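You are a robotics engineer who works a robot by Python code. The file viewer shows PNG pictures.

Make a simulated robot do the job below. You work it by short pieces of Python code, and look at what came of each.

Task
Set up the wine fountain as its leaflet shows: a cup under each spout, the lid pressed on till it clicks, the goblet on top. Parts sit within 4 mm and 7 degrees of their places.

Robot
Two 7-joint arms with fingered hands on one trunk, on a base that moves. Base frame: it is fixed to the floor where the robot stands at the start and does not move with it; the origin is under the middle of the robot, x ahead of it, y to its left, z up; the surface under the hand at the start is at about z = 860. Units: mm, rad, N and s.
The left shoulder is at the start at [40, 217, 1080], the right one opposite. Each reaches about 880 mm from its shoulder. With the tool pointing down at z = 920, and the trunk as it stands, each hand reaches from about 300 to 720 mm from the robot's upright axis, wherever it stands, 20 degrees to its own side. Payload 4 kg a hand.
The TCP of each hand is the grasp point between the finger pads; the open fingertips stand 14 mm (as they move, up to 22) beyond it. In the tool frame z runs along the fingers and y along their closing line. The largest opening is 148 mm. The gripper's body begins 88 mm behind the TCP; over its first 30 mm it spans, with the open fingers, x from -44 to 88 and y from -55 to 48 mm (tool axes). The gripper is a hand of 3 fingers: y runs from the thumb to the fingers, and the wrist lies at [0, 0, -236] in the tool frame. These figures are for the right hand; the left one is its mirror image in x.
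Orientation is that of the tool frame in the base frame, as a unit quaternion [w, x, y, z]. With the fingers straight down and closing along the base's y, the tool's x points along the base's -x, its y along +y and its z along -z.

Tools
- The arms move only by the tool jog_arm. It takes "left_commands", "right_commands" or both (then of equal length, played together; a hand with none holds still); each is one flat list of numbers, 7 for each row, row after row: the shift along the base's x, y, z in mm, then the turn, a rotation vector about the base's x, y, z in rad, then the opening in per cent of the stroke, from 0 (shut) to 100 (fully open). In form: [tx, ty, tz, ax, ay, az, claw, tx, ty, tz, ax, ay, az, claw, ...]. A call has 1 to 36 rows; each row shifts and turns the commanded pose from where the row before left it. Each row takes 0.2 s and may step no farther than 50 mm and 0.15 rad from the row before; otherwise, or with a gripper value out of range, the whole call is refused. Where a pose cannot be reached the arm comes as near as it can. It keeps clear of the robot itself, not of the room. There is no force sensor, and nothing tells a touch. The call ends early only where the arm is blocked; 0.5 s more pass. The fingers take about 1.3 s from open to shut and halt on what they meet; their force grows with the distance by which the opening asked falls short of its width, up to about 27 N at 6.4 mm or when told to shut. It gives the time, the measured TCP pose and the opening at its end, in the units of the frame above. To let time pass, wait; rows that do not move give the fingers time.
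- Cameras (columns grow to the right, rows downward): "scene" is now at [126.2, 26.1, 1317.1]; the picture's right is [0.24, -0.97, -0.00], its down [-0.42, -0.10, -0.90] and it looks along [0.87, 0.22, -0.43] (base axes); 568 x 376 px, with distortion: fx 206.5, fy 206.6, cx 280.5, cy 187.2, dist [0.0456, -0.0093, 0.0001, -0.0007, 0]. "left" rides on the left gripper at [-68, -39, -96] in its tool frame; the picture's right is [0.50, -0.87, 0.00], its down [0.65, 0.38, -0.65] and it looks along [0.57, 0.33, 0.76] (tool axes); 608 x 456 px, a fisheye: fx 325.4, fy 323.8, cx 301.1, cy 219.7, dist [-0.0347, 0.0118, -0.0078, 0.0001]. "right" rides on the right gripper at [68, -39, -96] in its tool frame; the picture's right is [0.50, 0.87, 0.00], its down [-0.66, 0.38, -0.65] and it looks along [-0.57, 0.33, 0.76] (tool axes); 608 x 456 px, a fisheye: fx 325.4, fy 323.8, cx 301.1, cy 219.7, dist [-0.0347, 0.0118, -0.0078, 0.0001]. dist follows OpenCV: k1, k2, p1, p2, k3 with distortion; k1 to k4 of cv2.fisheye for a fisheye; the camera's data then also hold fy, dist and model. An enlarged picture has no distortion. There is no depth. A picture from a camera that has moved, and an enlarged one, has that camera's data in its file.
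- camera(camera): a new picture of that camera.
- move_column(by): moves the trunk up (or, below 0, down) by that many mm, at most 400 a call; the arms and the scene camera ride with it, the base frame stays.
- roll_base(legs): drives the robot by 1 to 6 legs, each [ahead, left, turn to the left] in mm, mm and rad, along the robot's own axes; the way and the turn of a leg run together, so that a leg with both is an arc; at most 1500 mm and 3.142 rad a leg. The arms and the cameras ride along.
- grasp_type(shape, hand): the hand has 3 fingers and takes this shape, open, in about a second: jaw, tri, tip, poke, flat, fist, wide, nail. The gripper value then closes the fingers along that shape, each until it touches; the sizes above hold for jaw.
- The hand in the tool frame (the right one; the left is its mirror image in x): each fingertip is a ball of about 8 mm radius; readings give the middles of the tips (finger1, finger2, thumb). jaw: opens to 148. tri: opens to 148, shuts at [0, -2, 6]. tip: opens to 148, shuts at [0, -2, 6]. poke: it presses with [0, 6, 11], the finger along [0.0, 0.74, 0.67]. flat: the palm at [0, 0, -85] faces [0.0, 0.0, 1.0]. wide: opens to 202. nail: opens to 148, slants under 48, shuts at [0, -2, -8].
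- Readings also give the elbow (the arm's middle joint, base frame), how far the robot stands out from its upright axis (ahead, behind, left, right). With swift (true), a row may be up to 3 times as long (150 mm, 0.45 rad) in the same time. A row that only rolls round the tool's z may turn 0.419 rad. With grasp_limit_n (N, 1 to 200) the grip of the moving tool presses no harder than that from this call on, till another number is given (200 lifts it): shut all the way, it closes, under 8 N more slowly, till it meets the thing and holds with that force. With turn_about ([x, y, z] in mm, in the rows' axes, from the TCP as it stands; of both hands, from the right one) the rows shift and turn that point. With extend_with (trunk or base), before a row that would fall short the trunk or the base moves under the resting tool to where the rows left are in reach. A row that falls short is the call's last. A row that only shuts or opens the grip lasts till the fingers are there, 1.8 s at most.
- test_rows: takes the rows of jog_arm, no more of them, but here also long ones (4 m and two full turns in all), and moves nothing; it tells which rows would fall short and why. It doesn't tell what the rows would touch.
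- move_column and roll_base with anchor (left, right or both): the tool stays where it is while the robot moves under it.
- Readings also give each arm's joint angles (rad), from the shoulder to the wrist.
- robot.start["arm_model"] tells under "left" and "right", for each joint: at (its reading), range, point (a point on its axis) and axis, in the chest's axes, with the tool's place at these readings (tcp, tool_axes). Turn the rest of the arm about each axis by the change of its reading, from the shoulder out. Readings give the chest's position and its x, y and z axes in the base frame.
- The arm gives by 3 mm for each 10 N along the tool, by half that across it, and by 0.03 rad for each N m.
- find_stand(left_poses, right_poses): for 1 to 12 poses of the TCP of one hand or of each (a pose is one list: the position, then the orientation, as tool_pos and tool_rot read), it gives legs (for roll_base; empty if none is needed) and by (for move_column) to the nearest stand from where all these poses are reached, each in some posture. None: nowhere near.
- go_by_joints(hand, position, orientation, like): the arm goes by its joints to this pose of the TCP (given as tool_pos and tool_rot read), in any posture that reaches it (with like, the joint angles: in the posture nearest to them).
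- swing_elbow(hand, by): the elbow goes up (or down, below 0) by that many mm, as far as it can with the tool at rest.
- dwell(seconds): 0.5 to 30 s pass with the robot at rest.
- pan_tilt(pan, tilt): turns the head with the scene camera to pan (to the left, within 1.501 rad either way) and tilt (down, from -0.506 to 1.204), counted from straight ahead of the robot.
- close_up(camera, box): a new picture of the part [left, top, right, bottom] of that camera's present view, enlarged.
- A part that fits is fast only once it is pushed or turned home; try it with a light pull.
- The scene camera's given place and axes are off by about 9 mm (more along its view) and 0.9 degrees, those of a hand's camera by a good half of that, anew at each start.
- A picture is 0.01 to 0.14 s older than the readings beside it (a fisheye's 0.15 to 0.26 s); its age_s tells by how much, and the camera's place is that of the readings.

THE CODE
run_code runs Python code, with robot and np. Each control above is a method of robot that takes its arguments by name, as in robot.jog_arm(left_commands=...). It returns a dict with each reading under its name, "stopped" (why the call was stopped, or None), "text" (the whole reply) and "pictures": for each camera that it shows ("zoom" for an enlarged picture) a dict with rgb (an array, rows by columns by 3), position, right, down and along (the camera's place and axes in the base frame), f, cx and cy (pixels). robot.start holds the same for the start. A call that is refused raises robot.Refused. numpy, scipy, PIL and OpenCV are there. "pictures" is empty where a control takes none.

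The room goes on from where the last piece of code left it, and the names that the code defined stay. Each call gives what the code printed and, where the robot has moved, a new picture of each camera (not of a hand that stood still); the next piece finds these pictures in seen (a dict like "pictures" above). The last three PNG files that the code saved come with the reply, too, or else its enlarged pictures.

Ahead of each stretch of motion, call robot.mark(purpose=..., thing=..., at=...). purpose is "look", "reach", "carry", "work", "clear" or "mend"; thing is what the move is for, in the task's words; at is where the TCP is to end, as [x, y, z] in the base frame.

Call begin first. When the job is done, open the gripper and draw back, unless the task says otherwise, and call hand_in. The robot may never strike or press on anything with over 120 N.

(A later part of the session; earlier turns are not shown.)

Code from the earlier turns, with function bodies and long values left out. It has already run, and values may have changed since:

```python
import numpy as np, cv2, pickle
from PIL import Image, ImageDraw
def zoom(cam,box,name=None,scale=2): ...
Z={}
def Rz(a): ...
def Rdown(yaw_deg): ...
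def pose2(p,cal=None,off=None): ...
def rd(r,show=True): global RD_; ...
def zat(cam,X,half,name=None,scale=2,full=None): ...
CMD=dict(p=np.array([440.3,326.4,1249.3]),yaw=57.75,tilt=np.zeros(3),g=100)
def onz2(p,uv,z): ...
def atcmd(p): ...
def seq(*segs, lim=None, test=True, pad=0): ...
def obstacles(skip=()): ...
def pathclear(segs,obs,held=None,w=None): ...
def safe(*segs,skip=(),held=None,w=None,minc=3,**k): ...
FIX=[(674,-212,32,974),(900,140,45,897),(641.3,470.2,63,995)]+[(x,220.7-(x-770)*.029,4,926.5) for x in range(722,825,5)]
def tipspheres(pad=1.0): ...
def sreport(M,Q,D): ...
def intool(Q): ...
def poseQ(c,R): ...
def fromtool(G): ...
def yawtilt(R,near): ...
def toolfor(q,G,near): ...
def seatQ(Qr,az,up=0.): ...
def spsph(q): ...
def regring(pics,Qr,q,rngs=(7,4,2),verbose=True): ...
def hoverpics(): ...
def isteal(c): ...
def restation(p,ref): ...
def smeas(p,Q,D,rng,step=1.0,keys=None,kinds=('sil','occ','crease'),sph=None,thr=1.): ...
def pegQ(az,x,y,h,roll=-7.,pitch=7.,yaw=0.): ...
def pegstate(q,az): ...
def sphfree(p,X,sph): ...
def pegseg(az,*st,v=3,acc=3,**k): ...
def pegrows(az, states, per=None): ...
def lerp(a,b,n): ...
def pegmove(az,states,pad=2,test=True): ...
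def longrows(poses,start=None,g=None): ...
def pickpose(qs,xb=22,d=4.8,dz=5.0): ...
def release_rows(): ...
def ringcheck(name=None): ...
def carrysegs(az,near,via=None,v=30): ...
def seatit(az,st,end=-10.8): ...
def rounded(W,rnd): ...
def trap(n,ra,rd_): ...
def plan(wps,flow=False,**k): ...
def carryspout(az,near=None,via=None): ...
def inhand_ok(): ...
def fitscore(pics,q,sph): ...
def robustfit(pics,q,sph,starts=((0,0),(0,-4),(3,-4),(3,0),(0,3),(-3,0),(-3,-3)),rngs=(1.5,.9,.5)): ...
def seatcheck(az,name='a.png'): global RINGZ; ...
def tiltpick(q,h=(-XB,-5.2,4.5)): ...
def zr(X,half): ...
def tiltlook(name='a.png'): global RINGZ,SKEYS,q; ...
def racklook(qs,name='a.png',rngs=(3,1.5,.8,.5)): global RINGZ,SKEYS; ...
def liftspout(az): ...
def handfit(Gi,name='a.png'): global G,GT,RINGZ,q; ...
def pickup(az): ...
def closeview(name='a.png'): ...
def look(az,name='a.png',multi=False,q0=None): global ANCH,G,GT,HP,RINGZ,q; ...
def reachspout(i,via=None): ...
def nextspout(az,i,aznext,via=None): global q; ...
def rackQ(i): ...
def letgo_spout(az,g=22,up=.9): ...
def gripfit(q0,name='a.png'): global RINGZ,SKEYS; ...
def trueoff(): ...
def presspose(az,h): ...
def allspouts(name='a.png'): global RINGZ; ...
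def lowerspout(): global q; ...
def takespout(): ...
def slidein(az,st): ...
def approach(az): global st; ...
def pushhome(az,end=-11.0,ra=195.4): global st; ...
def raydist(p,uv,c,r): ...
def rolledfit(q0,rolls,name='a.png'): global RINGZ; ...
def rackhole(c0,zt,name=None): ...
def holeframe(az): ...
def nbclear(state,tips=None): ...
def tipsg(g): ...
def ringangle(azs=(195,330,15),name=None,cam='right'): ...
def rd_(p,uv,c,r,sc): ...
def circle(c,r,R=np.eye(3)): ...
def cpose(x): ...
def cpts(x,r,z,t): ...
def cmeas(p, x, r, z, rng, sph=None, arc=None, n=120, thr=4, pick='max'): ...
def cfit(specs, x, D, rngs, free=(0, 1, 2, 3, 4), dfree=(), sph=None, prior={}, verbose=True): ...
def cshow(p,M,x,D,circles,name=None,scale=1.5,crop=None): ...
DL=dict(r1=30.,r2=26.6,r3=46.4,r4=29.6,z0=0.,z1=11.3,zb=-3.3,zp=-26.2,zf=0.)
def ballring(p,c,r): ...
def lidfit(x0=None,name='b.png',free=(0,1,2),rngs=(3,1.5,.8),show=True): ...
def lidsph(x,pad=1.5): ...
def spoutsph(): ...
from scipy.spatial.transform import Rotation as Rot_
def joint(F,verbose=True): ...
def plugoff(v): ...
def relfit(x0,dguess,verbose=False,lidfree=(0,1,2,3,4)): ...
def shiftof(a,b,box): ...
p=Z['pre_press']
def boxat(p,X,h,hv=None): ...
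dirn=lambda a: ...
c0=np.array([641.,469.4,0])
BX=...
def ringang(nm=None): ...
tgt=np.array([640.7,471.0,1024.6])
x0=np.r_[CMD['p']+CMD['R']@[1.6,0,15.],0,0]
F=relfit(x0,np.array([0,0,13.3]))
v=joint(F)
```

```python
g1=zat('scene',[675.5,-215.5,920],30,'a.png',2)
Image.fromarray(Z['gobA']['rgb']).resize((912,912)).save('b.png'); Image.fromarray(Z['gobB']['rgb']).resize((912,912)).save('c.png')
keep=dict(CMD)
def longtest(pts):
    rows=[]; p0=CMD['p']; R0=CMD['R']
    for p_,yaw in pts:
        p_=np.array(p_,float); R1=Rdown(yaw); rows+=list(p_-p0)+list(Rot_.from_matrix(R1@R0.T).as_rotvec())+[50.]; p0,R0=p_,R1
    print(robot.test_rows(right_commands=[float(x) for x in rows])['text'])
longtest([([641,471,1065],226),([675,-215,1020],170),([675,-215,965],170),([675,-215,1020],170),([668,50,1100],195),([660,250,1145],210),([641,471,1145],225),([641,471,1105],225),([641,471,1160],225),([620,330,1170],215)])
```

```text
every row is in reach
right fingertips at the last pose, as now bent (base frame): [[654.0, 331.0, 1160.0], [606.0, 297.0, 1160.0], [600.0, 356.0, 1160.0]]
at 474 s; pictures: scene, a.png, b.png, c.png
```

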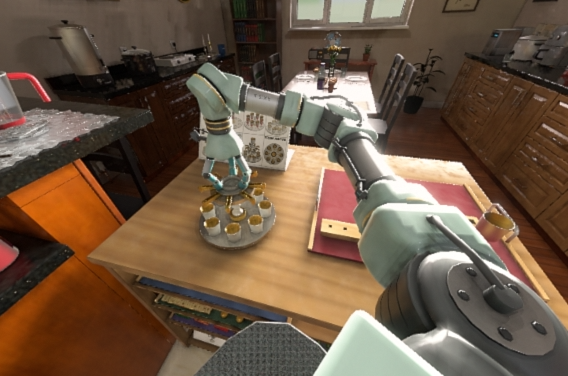

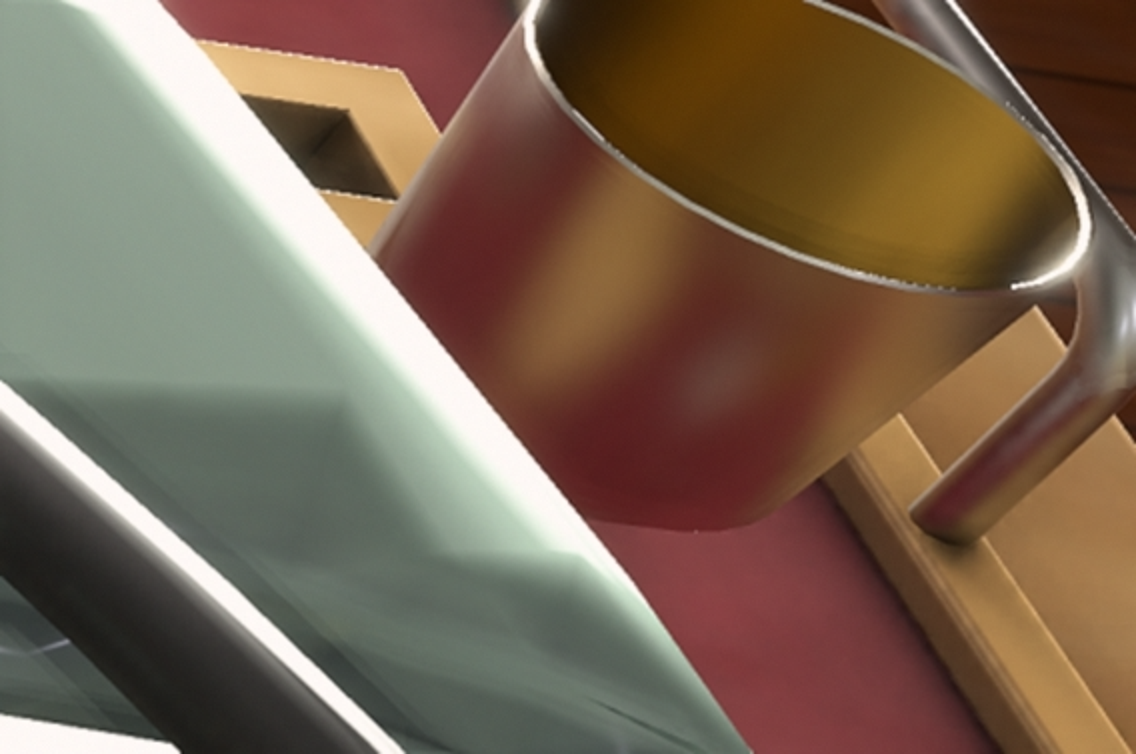

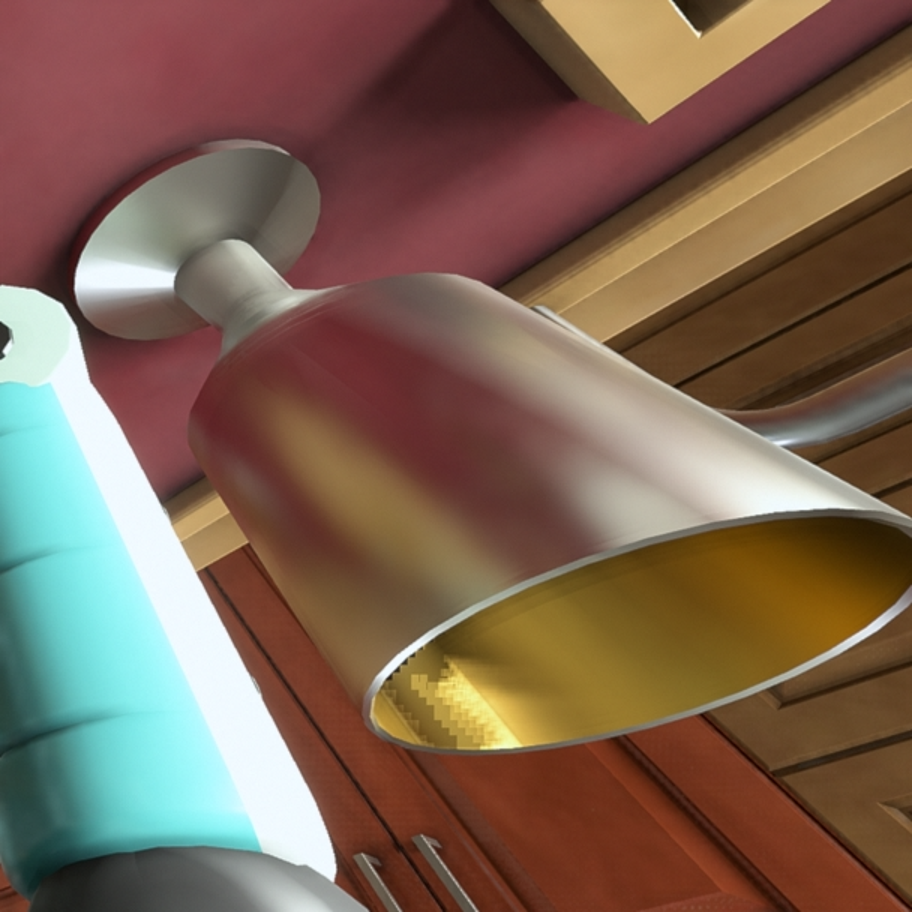

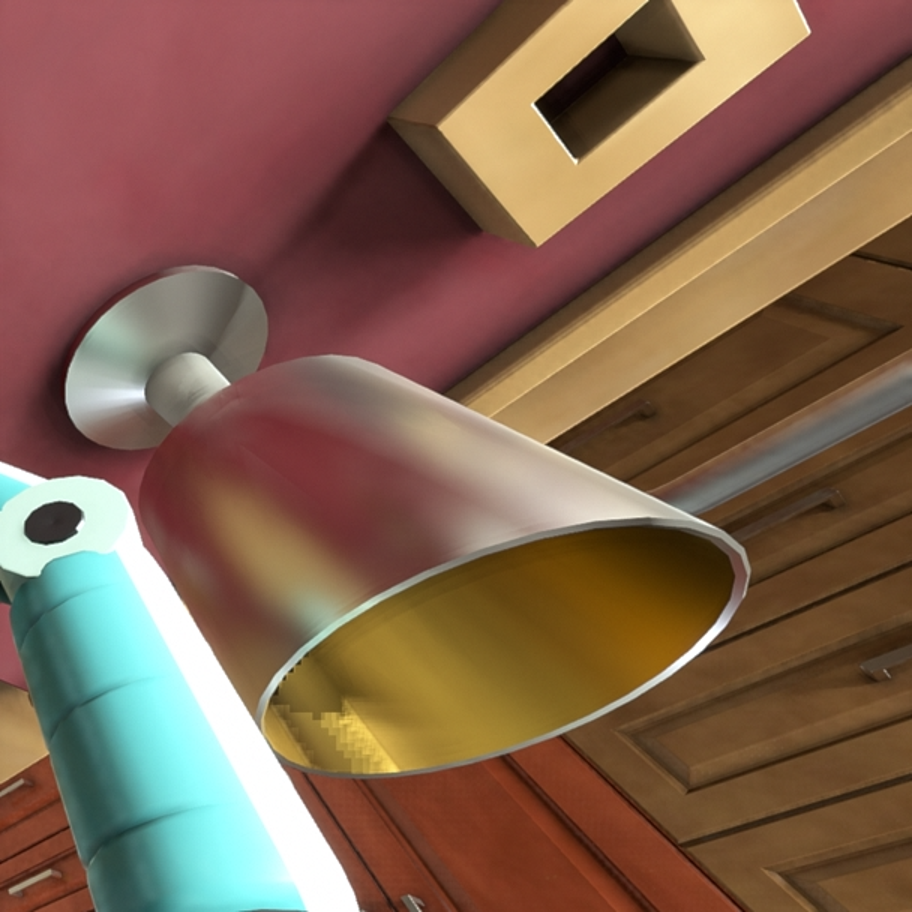

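```python
FIX.append((641.3,470.2,47,1008)); FIX.append((641.3,470.2,30.5,1019.5))
p0=CMD['p'].copy()
robot.mark(purpose='clear',thing='lid',at=[640.7,471.,1048.])
seq(([p0+[0,0,1.2]],dict(g=52,v=2)),('wait',1),([p0+[0,0,24]],dict(v=14)))
hovg=np.array([675.3,-215.2,1004.])
segs=(([np.array([641,440,1075.]),np.array([660,150,1070.]),np.array([675,-195,1030.]),hovg],dict(yaw=170,tilt=np.zeros(3),g=56,v=46,rnd=30)),)
robot.mark(purpose='reach',thing='goblet',at=[675.3,-215.2,968.])
r=safe(*segs,pad=3,w=80)
print(RD_['right_fingertips'])
wz=atcmd(zoom('right',[170,0,440,260],'b.png',1.5))
zat('scene',[641.5,470.3,975],55,'c.png',2);
```

```text
t 475.1 stop None | cmd [ 640.7  471.  1048.6] yaw 226.6 | read-cmd [ 0.5 -3.9 -4.2] [0.15 0.09 0.07] | w 76.1 q [ 1.7   0.81 -1.4   1.54 -2.34  2.32 -1.48] chest z 1165.7
clear fingers 21.1 [ 640.71  469.46 1049.92] | held 99.0 None
t 480.3 stop None | cmd [ 675.3 -215.2 1004. ] yaw 170.0 | read-cmd [ 0.7 -1.5 -4.3] [-0.11  0.01  0.48] | w 81.7 q [ 1.51  2.41 -1.36  1.65 -2.27  2.16 -1.89] chest z 1166.8
[[42.1, 24.5, 6.5], [-42.3, 24.1, 6.0], [0.2, -48.8, 6.2]]
at 480 s; pictures: scene, right, b.png, c.png
```

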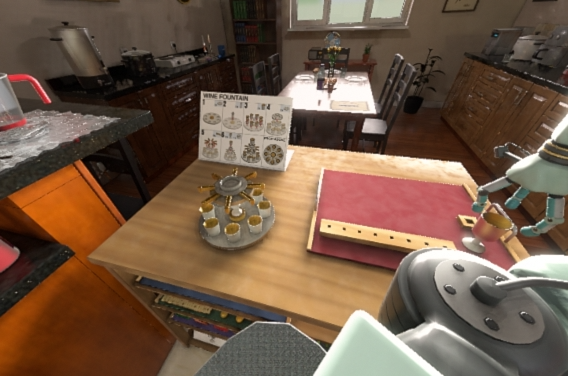

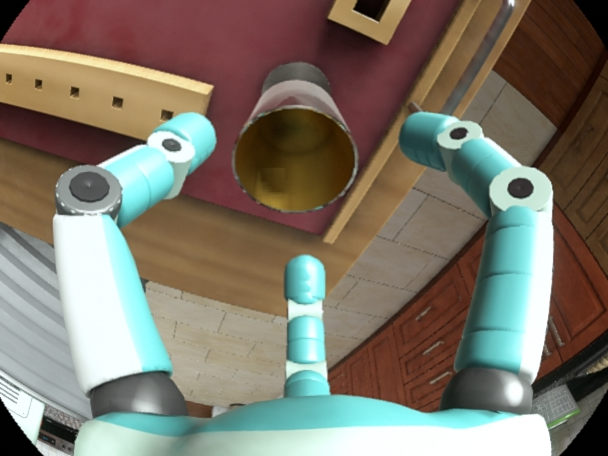

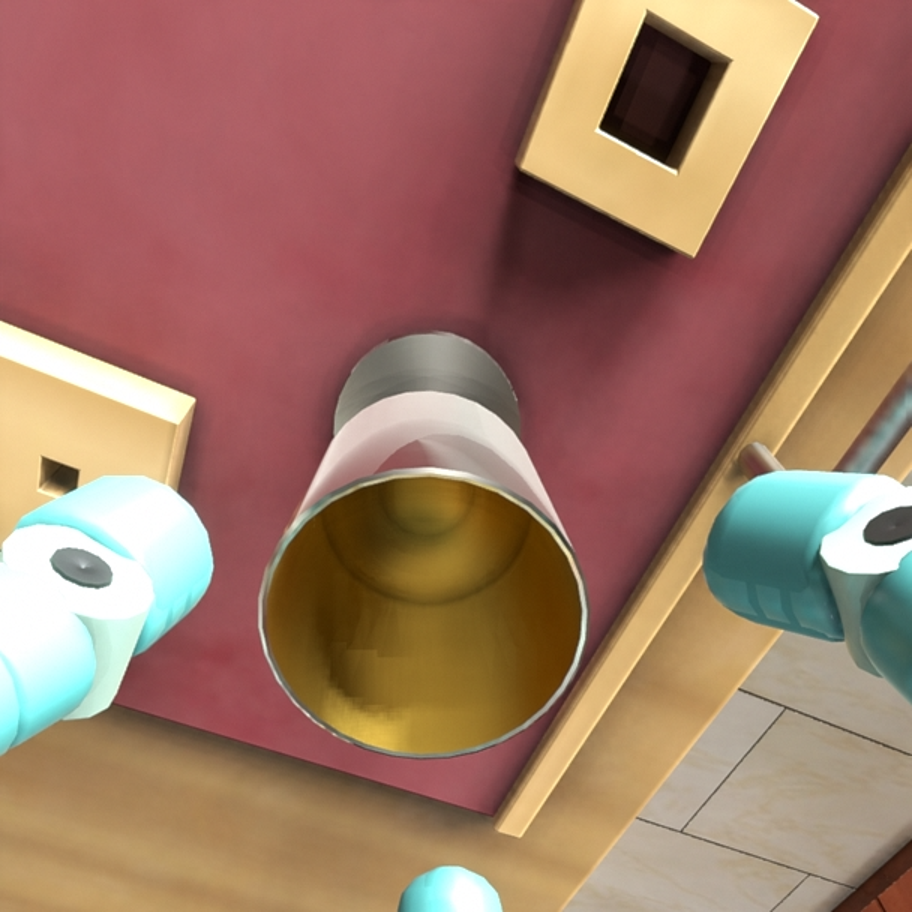

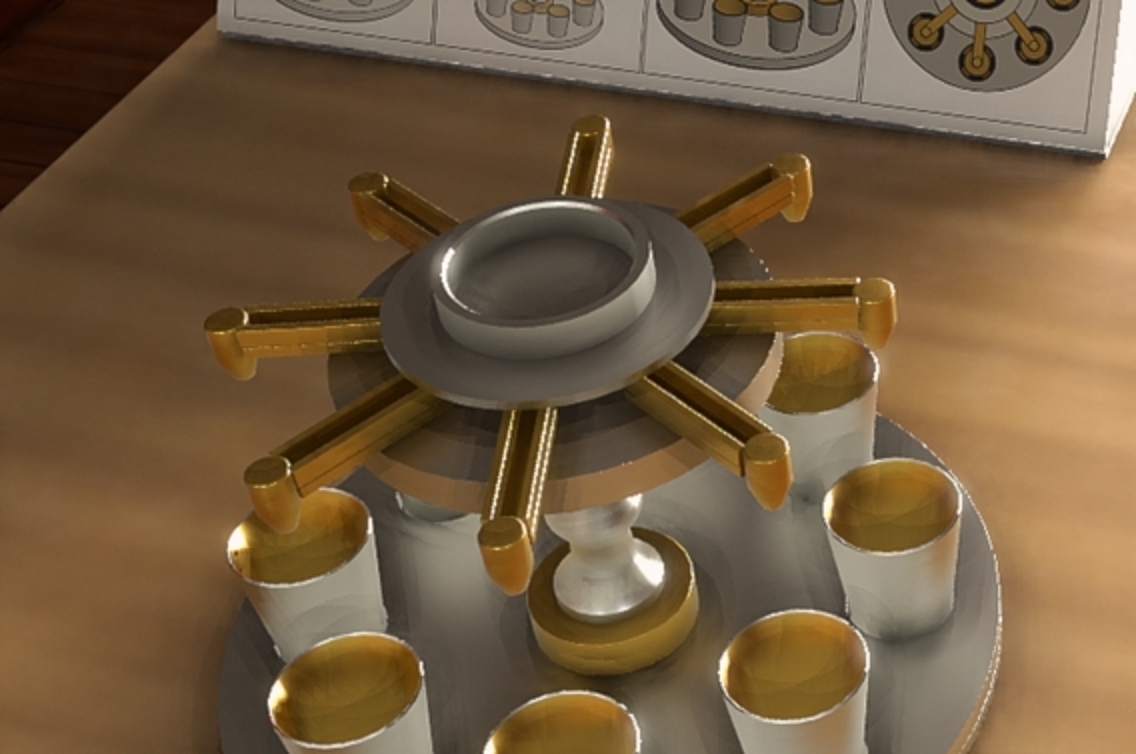

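```python
DG=dict(rr=28.8,zr=0.,rf=25.4,zf=-101.3,ri=27.6)
h=atcmd(zoom('right',[215,45,375,225]))
# first guess from the picture
pts=np.array([[258,612],[588,618],[428,468],[420,758]])/1.5
X=np.array([onz2(wz,u,978) for u in pts]); print(X)
c=X.mean(0)
xg,M=cfit([(h,'rr','zr',None)],np.r_[c[:2],978,0,0],DG,(3,1.5,.6),free=(0,1,2))
xg,M=cfit([(h,'rr','zr',None),(h,'rf','zf',(0,85))],xg,DG,(3,1.5,.6),free=(0,1,2,3,4),dfree=('rf',))
cshow(h,M,xg,DG,[('rr','zr'),('rf','zf')],'b.png',1.6)
print(CMD['R'].T@(xg[:3]-CMD['p']))
g2=zat('scene',[675.5,-215.5,930],48,None)
xs,Ms=cfit([(g2,'rr','zr',None),(g2,'rf','zf',(0,110))],np.r_[675.5,-215.5,973,0,0],dict(DG),(5,3,1.5,.8),free=(0,1,2),sph=tipspheres(2.))
cshow(g2,Ms,xs,DG,[('rr','zr'),('rf','zf')],'a.png',2)
l1=zat('scene',[641.2,469.5,1013],16,None); D2=dict(DL,r5=25.6,z5=11.)
xL,ML=cfit([(l1,'r3','z0',(0,110)),(l1,'r1','z1',None)],np.r_[641.2,469.5,1007,0,0],D2,(1.5,.7),free=(0,1,2),prior={2:(1007,.2)})
cshow(l1,ML,xL,D2,[('r2','z1'),('r5','z0')],'c.png',2);
```

```text
[[ 669.35 -182.79  978.  ]
 [ 687.78 -236.94  978.  ]
 [ 702.81 -202.07  978.  ]
 [ 648.13 -219.8   978.  ]]
n [120] med 0.51 [ 672.79 -211.58  974.25] [0. 0.] {}
n [120, 53] med 0.26 [ 672.97 -211.43  973.98] [ 0.4  -1.42] {'rf': np.float64(25.11)}
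[-2.95 -3.31 30.02]
n [114, 73] med 0.32 [ 675.39 -214.83  972.78] [0. 0.] {}
n [56, 120] med 0.17 [ 641.28  469.38 1006.6 ] [0. 0.] {}
at 480 s; pictures: b.png, a.png, c.png
```

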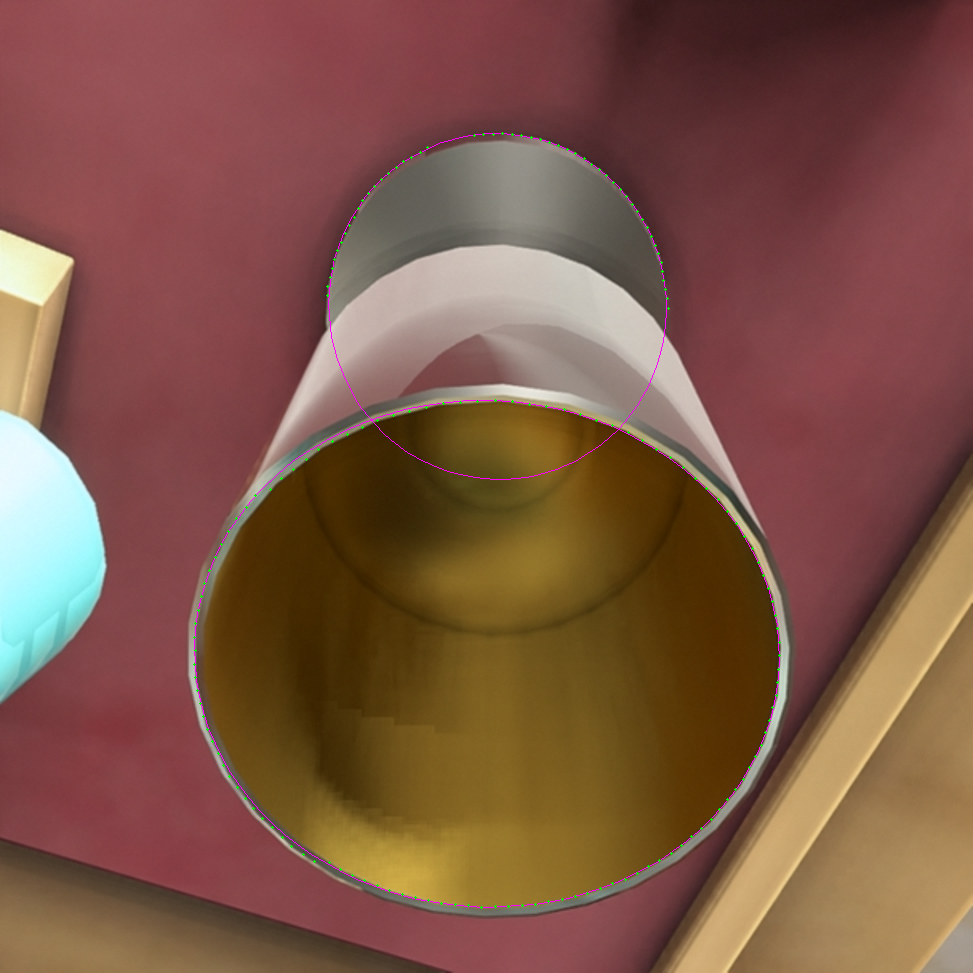

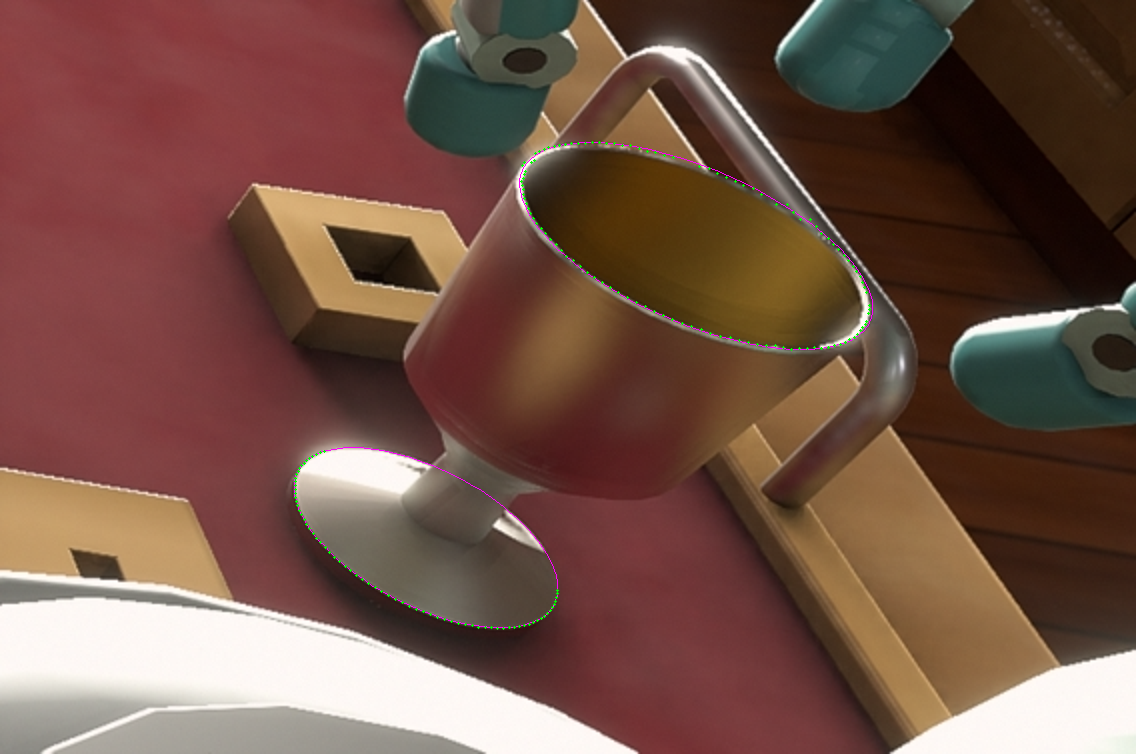

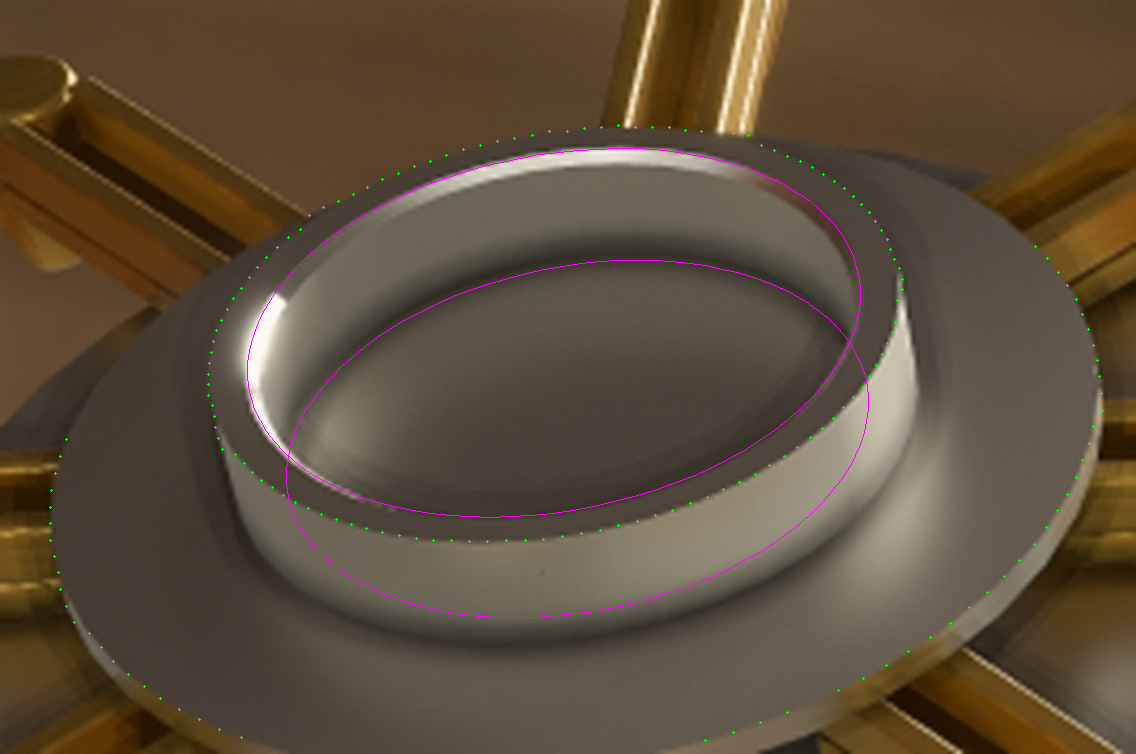

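```python
DG=dict(rr=29.0,zr=0.,rf=25.1,zf=-101.3,ri=28.0,zb=-104.3)
C=pose2(h)[1]; x0=xg.copy(); x0[:3]=C+(xg[:3]-C)*28/28.8; x0[3:]=0
xg2,M=cfit([(h,'ri','zr',None)],x0,DG,(.5,.35),free=(0,1,2,3,4))
xg2,M=cfit([(h,'ri','zr',None),(h,'rr','zr',None)],xg2,DG,(.4,.3),free=(0,1,2,3,4),dfree=('ri',))
xg3,M=cfit([(h,'ri','zr',None),(h,'rr','zr',None),(h,'rf','zb',(0,85))],xg2,DG,(.8,.3),free=(0,1,2,3,4),dfree=('ri','rf'))
cshow(h,M,xg3,DG,[('rr','zr'),('rf','zb')],'b.png',1.6)
print(CMD['R'].T@(xg3[:3]-CMD['p']))
D2=dict(DG); xs,Ms=cfit([(g2,'rr','zr',(90,180)),(g2,'rf','zf',(0,110))],xs,D2,(1.5,.8),free=(0,1,2),dfree=('rf','zf'),sph=tipspheres(2.),prior={2:(973,1.)})
```

```text
n [115] med 0.33 [ 674.91 -210.76  977.7 ] [-0.46  0.57] {}
n [112, 105] med 0.45 [ 674.21 -211.01  976.28] [-0.68  0.57] {'ri': np.float64(28.32)}
n [102, 105, 25] med 0.48 [ 674.32 -210.95  976.31] [-0.55 -0.63] {'ri': np.float64(28.25), 'rf': np.float64(24.03)}
[-1.7  -4.01 27.69]
n [58, 73] med 0.17 [ 675.08 -214.52  972.48] [0. 0.] {'rf': np.float64(25.08), 'zf': np.float64(-100.78)}
at 480 s; pictures: b.png
```

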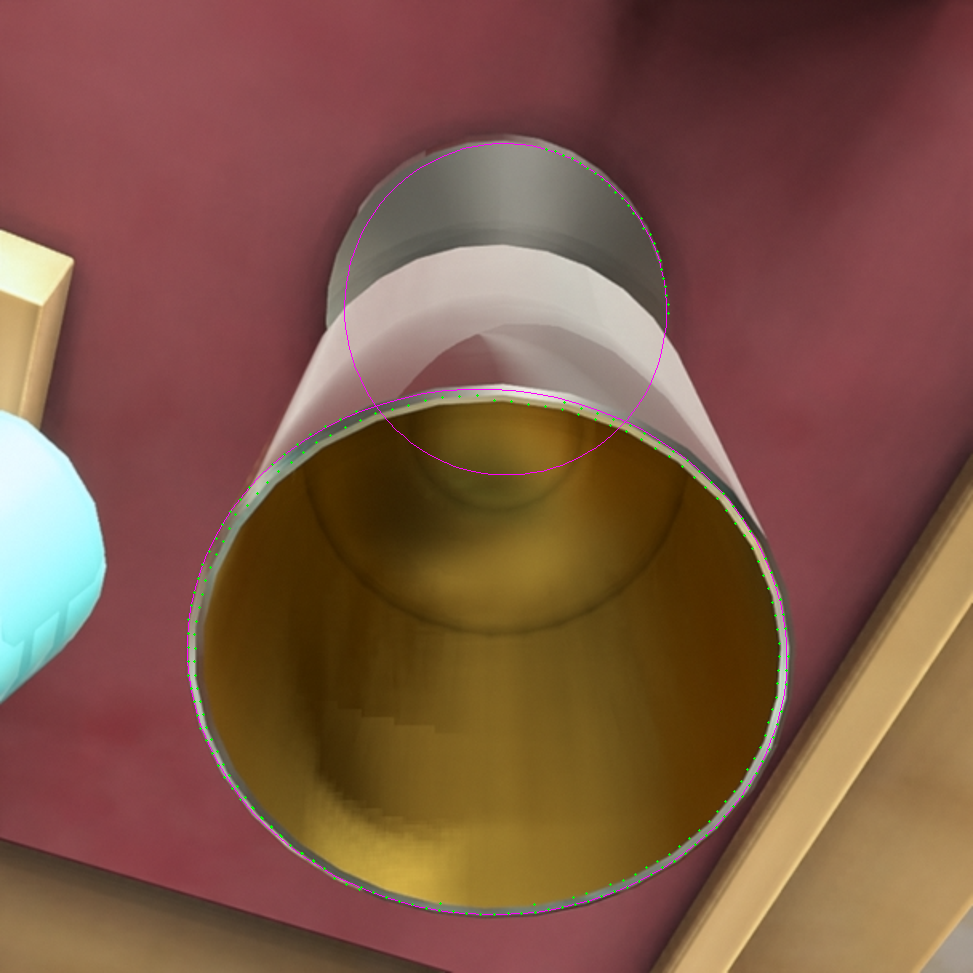

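```python
DG=dict(rr=29.0,zr=0.,rf=25.05,zf=-101.,ri=27.8,zb=-104.)
tgt=np.array([674.8,-211.1,967.])
seq(([np.r_[tgt[:2],992],tgt],dict(g=48,v=12,gwin=(.4,1.))),pad=3)
def gobfit(x0,name='b.png',free=(0,1,2,3,4),dfree=(),rngs=(2,1,.5),verbose=True):
    h=atcmd(zoom('right',[205,50,405,285])); ts=tipspheres(2.)
    x,M=cfit([(h,'ri','zr',None)],x0,DG,rngs,free=(0,1,2),sph=ts,verbose=verbose)
    x,M=cfit([(h,'ri','zr',None),(h,'rf','zf',(0,80))],x,DG,(3,1.5,.6),free=free,dfree=dfree,sph=ts,verbose=verbose)
    if name: cshow(h,M,x,DG,[('ri','zr'),('rf','zf')],name,1.6)
    c,R=cpose(x); print('rim in tool',CMD['R'].T@(c-CMD['p']),'foot in tool',CMD['R'].T@(c+R@[0,0,DG['zb']]-CMD['p'])); return x,h,M
xg,h,M=gobfit(np.r_[674.8,-210.9,977.5,0,0])
zat('scene',[675.5,-215.5,935],50,'a.png',2);
```

```text
t 481.8 stop None | cmd [ 674.8 -211.1  967. ] yaw 170.0 | read-cmd [-0.4 -1.3 -3.7] [-0.11  0.01  0.48] | w 71.3 q [ 1.6   2.41 -1.46  1.68 -2.31  2.12 -1.85] chest z 1165.8
n [120] med 0.21 [ 675.11 -212.61  975.73] [0. 0.] {}
n [120, 49] med 0.42 [ 675.47 -212.46  976.25] [ 0.42 -0.73] {}
rim in tool [ 0.89  1.23 -9.25] foot in tool [ 2.06  0.26 94.74]
at 482 s; pictures: scene, right, b.png, a.png
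```

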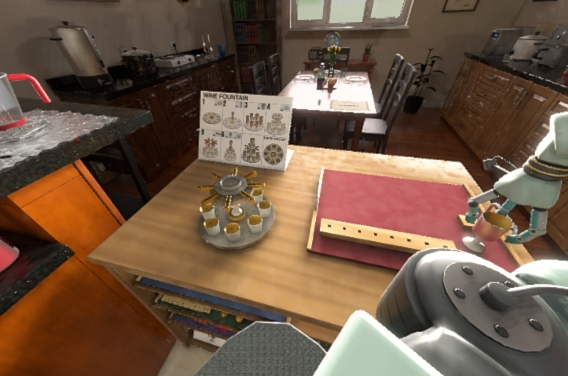

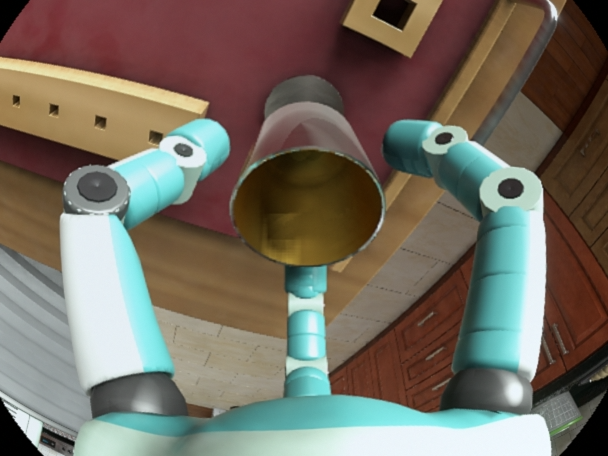

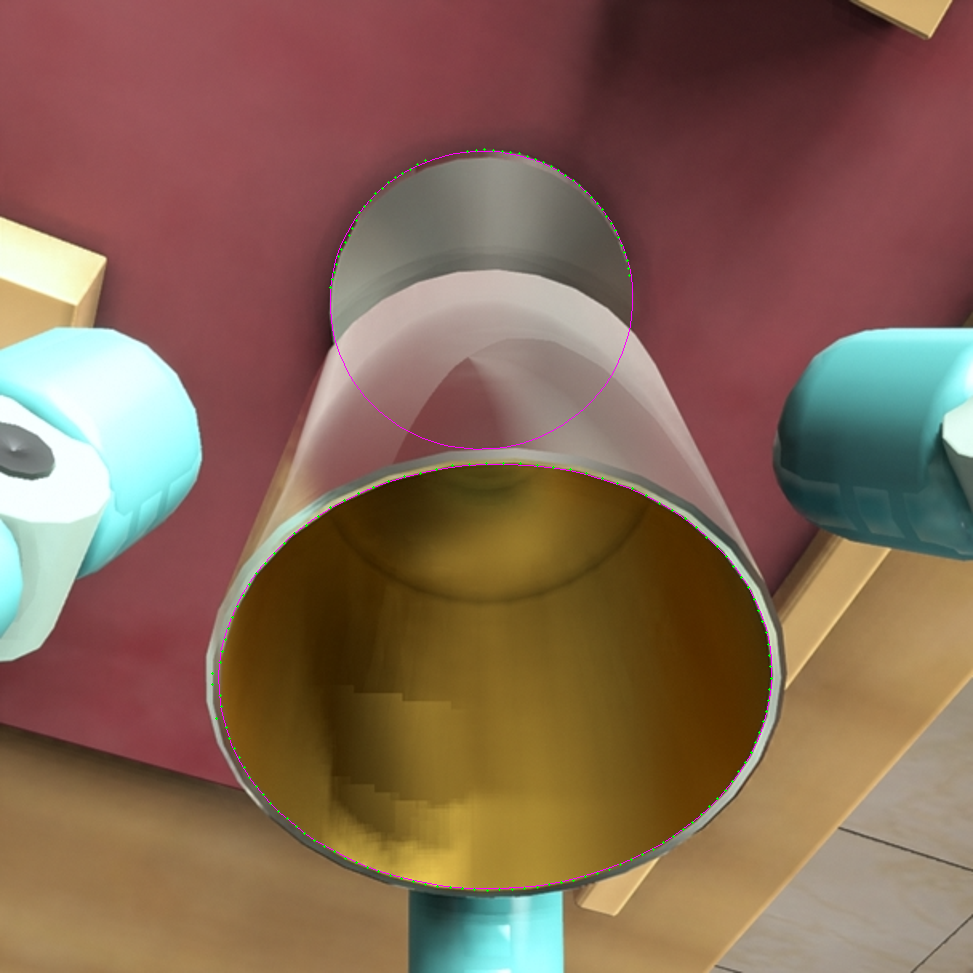

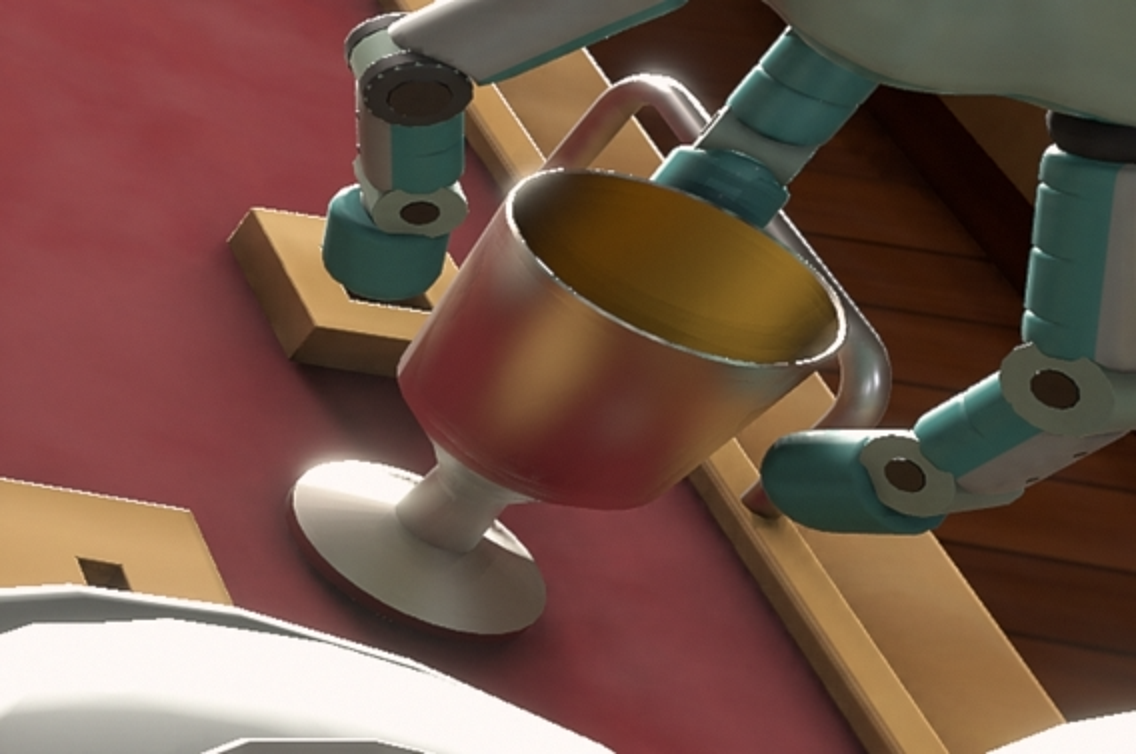

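```python
tgt=CMD['p']+CMD['R']@[-.3,1.3,0]
seq(([tgt],dict(g=42,v=1)),('g',22),('wait',2),lim=7.5,pad=2)
print(RD_['right_fingertips'])
xg,h,M=gobfit(xg)
zat('scene',[675.5,-215.5,935],50,'a.png',2);
```

```text
t 484.1 stop None | cmd [ 674.28 -212.33  967.  ] yaw 170.0 | read-cmd [-0.38 -2.17 -4.9 ] [-0.11  0.01  0.48] | w 51.2 q [ 1.6   2.41 -1.46  1.68 -2.31  2.11 -1.85] chest z 1165.8
[[28.4, 16.5, 5.4], [-28.4, 15.7, 6.0], [0.0, -32.8, 6.1]]
n [120] med 0.29 [ 674.57 -212.7   977.43] [ 0.42 -0.73] {}
n [120, 52] med 0.44 [ 674.69 -212.65  977.59] [ 0.47 -0.96] {}
rim in tool [  0.46   0.25 -10.59] foot in tool [ 2.03 -0.9  93.39]
at 484 s; pictures: scene, right, b.png, a.png
```

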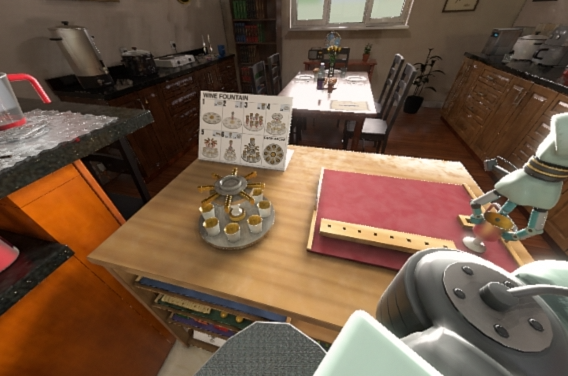

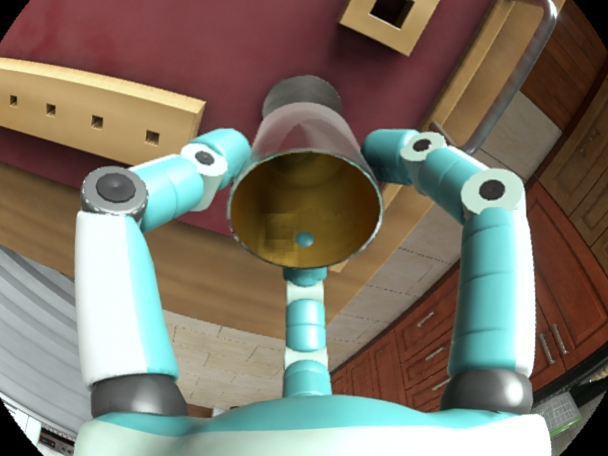

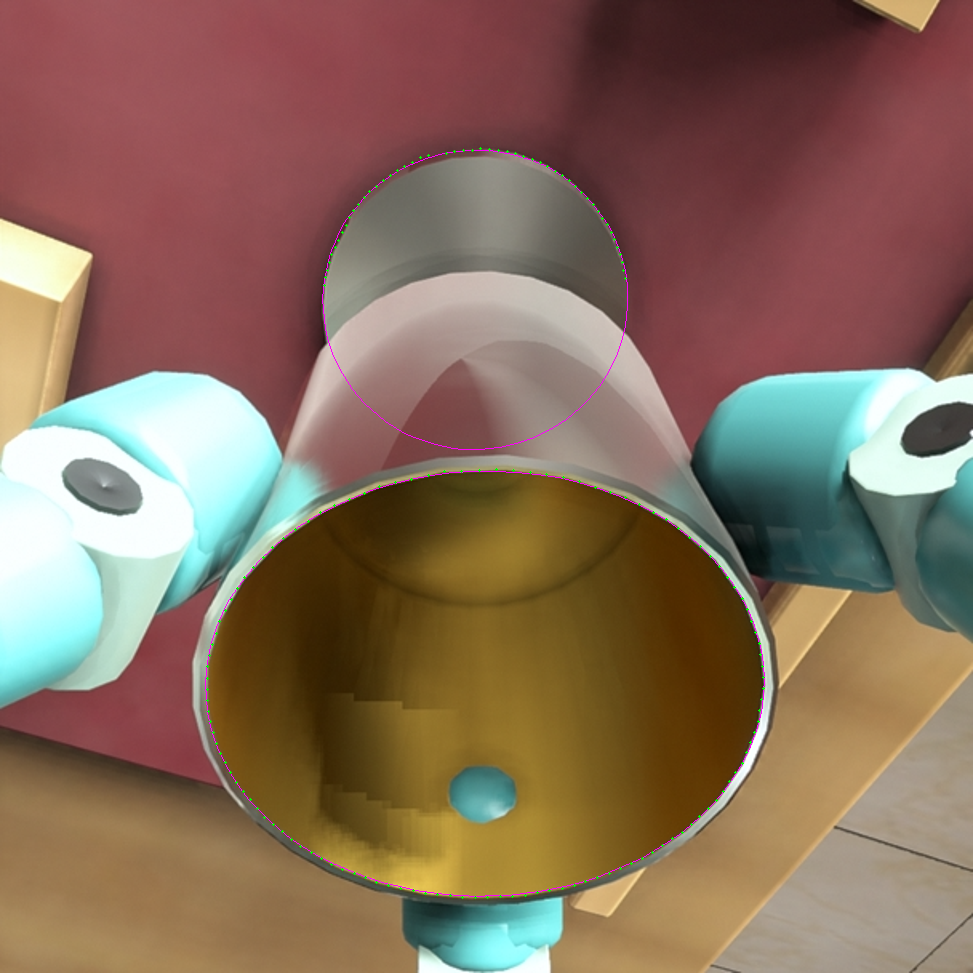

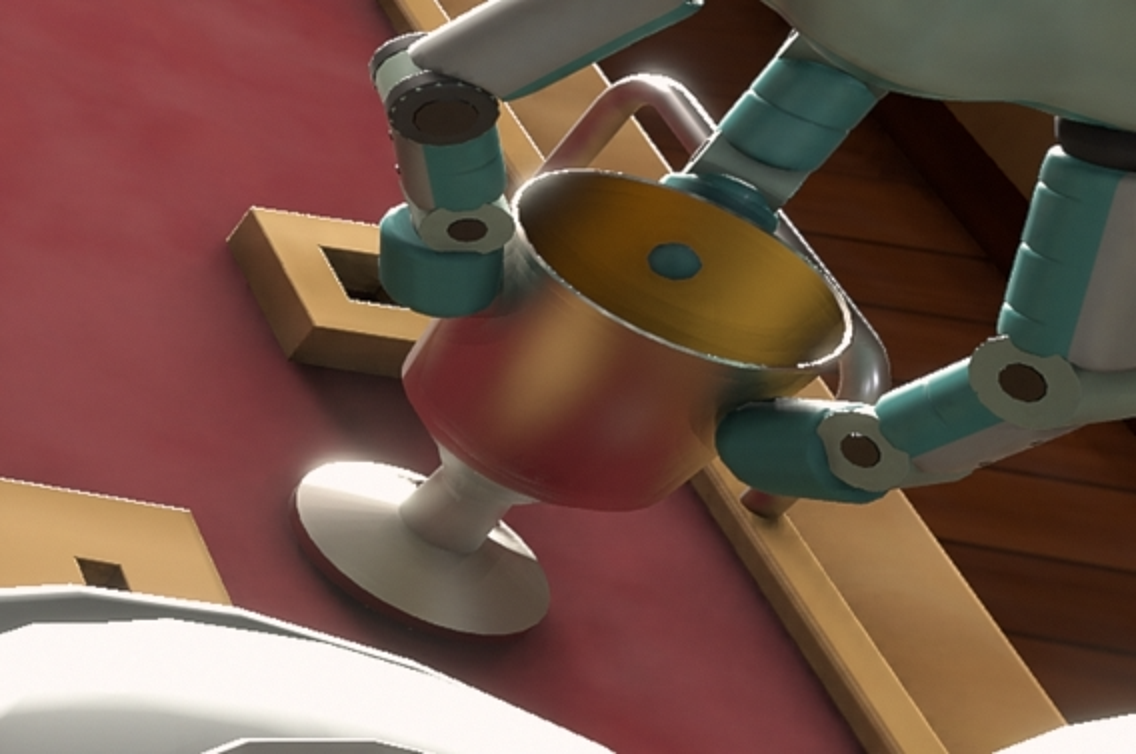

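```python
robot.mark(purpose='carry',thing='goblet',at=[641.,471.,1106.])
RT=CMD['R'].T@(xg[:3]-CMD['p'])
seq(([CMD['p']+[0,0,35]],dict(v=12)),pad=2)
x0=xg.copy(); x0[:3]=CMD['p']+CMD['R']@RT
xg,h,M=gobfit(x0); print(RD_['right_fingertips'])
FIX[:]=[f_ for f_ in FIX if f_[0]!=675.5]
hov=np.array([640.5,471.0,1132.])
segs=(([np.array([672,-170,1050.]),np.array([660,130,1120.]),np.array([646,390,1150.]),np.r_[hov[:2],1148],hov],dict(yaw=222,v=42,rnd=30)),)
print(pathclear(segs,obstacles(()),(30,95),51)); seq(*segs,test='only')
```

```text
t 485.4 stop None | cmd [ 674.28 -212.33 1002.  ] yaw 170.0 | read-cmd [-0.68 -1.27 -3.5 ] [-0.11  0.01  0.48] | w 51.2 q [ 1.51  2.41 -1.36  1.66 -2.26  2.15 -1.88] chest z 1165.8
n [120] med 0.51 [ 674.91 -212.52 1012.69] [ 0.47 -0.96] {}
n [120, 48] med 0.46 [ 674.9  -212.54 1012.63] [ 0.4  -0.87] {}
rim in tool [  0.65   0.1  -10.63] foot in tool [ 2.08 -0.89 93.35]
[[28.4, 16.5, 5.4], [-28.4, 15.7, 6.0], [0.0, -32.8, 6.1]]
clear fingers 98.0 [ 640.5  471.  1132. ] | held 17.5 [ 640.5  471.  1132. ]
17.50000000000273
TEST: 21 every row is in reach
right fingertips at the last pose, as now bent (base frame): [[672.0, 476.0, 1123.0], [630.0, 438.0, 1121.0], [618.0, 493.0, 1122.0]]
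at 485 s; pictures: scene, right, b.png
```

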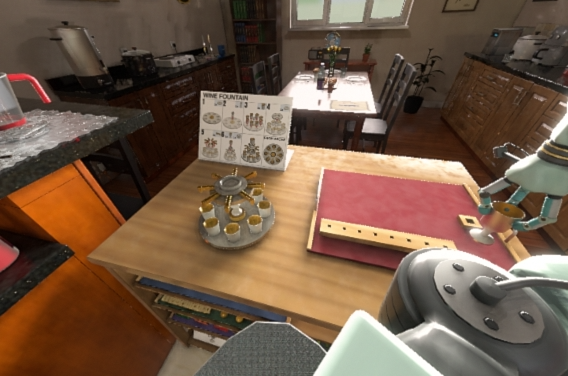

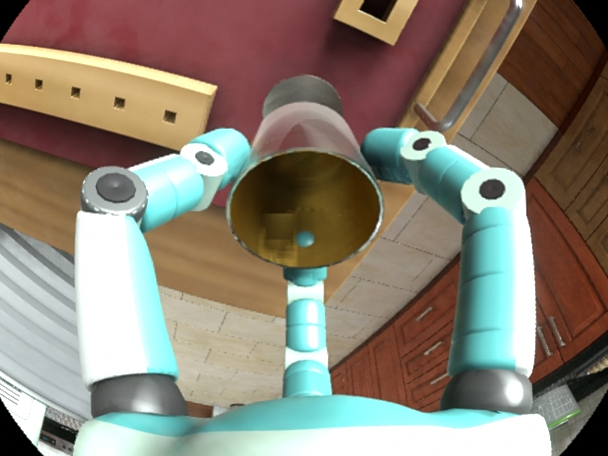

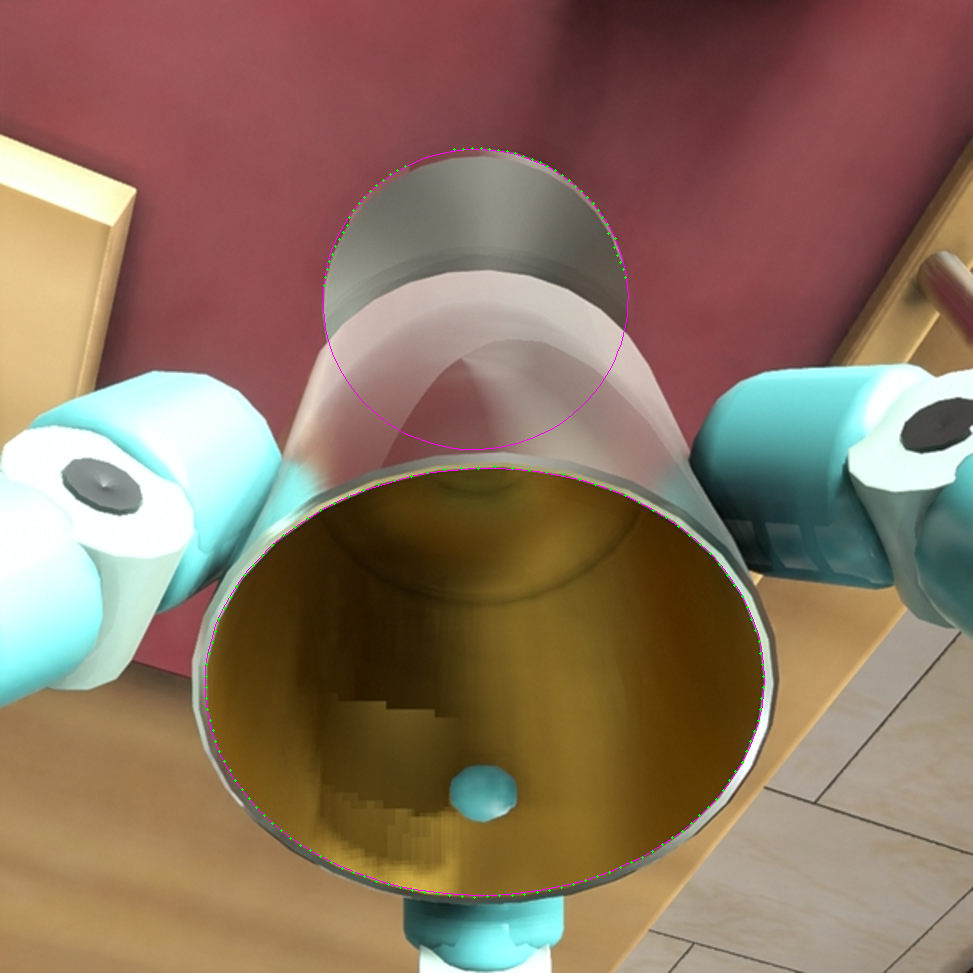

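```python
r=safe(*segs,held=(30,95),w=51,pad=3)
x0=xg.copy(); x0[:3]=CMD['p']+CMD['R']@RT; x0[3:]=Rz(np.radians(52))[:2,:2]@xg[3:]
xg,h,M=gobfit(x0,None); print(RD_['right_fingertips'])
hz=atcmd(zoom('right',[245,20,365,140],'b.png',1.6))
sz=zat('scene',[641.3,469.5,1025],24,'a.png',2)
zat('scene',[641.3,469.5,1065],62,'c.png',2);
```

```text
clear fingers 98.0 [ 640.5  471.  1132. ] | held 17.5 [ 640.5  471.  1132. ]
t 491.7 stop None | cmd [ 640.5  471.  1132. ] yaw 222.0 | read-cmd [ 0.5 -3.2 -5.1] [0.17 0.19 0.31] | w 50.9 q [-0.81  2.49  0.86  1.41 -1.53  1.81 -1.34] chest z 1168.9
n [120] med 0.41 [ 641.08  471.97 1144.05] [ 0.93 -0.22] {}
n [120, 51] med 0.42 [ 641.08  471.91 1143.9 ] [ 0.88 -0.49] {}
rim in tool [  1.04  -0.29 -11.9 ] foot in tool [ 2.77 -0.88 92.08]
[[28.4, 16.5, 5.4], [-28.4, 15.7, 6.0], [0.0, -32.8, 6.1]]
at 492 s; pictures: scene, right, b.png, a.png, c.png
```

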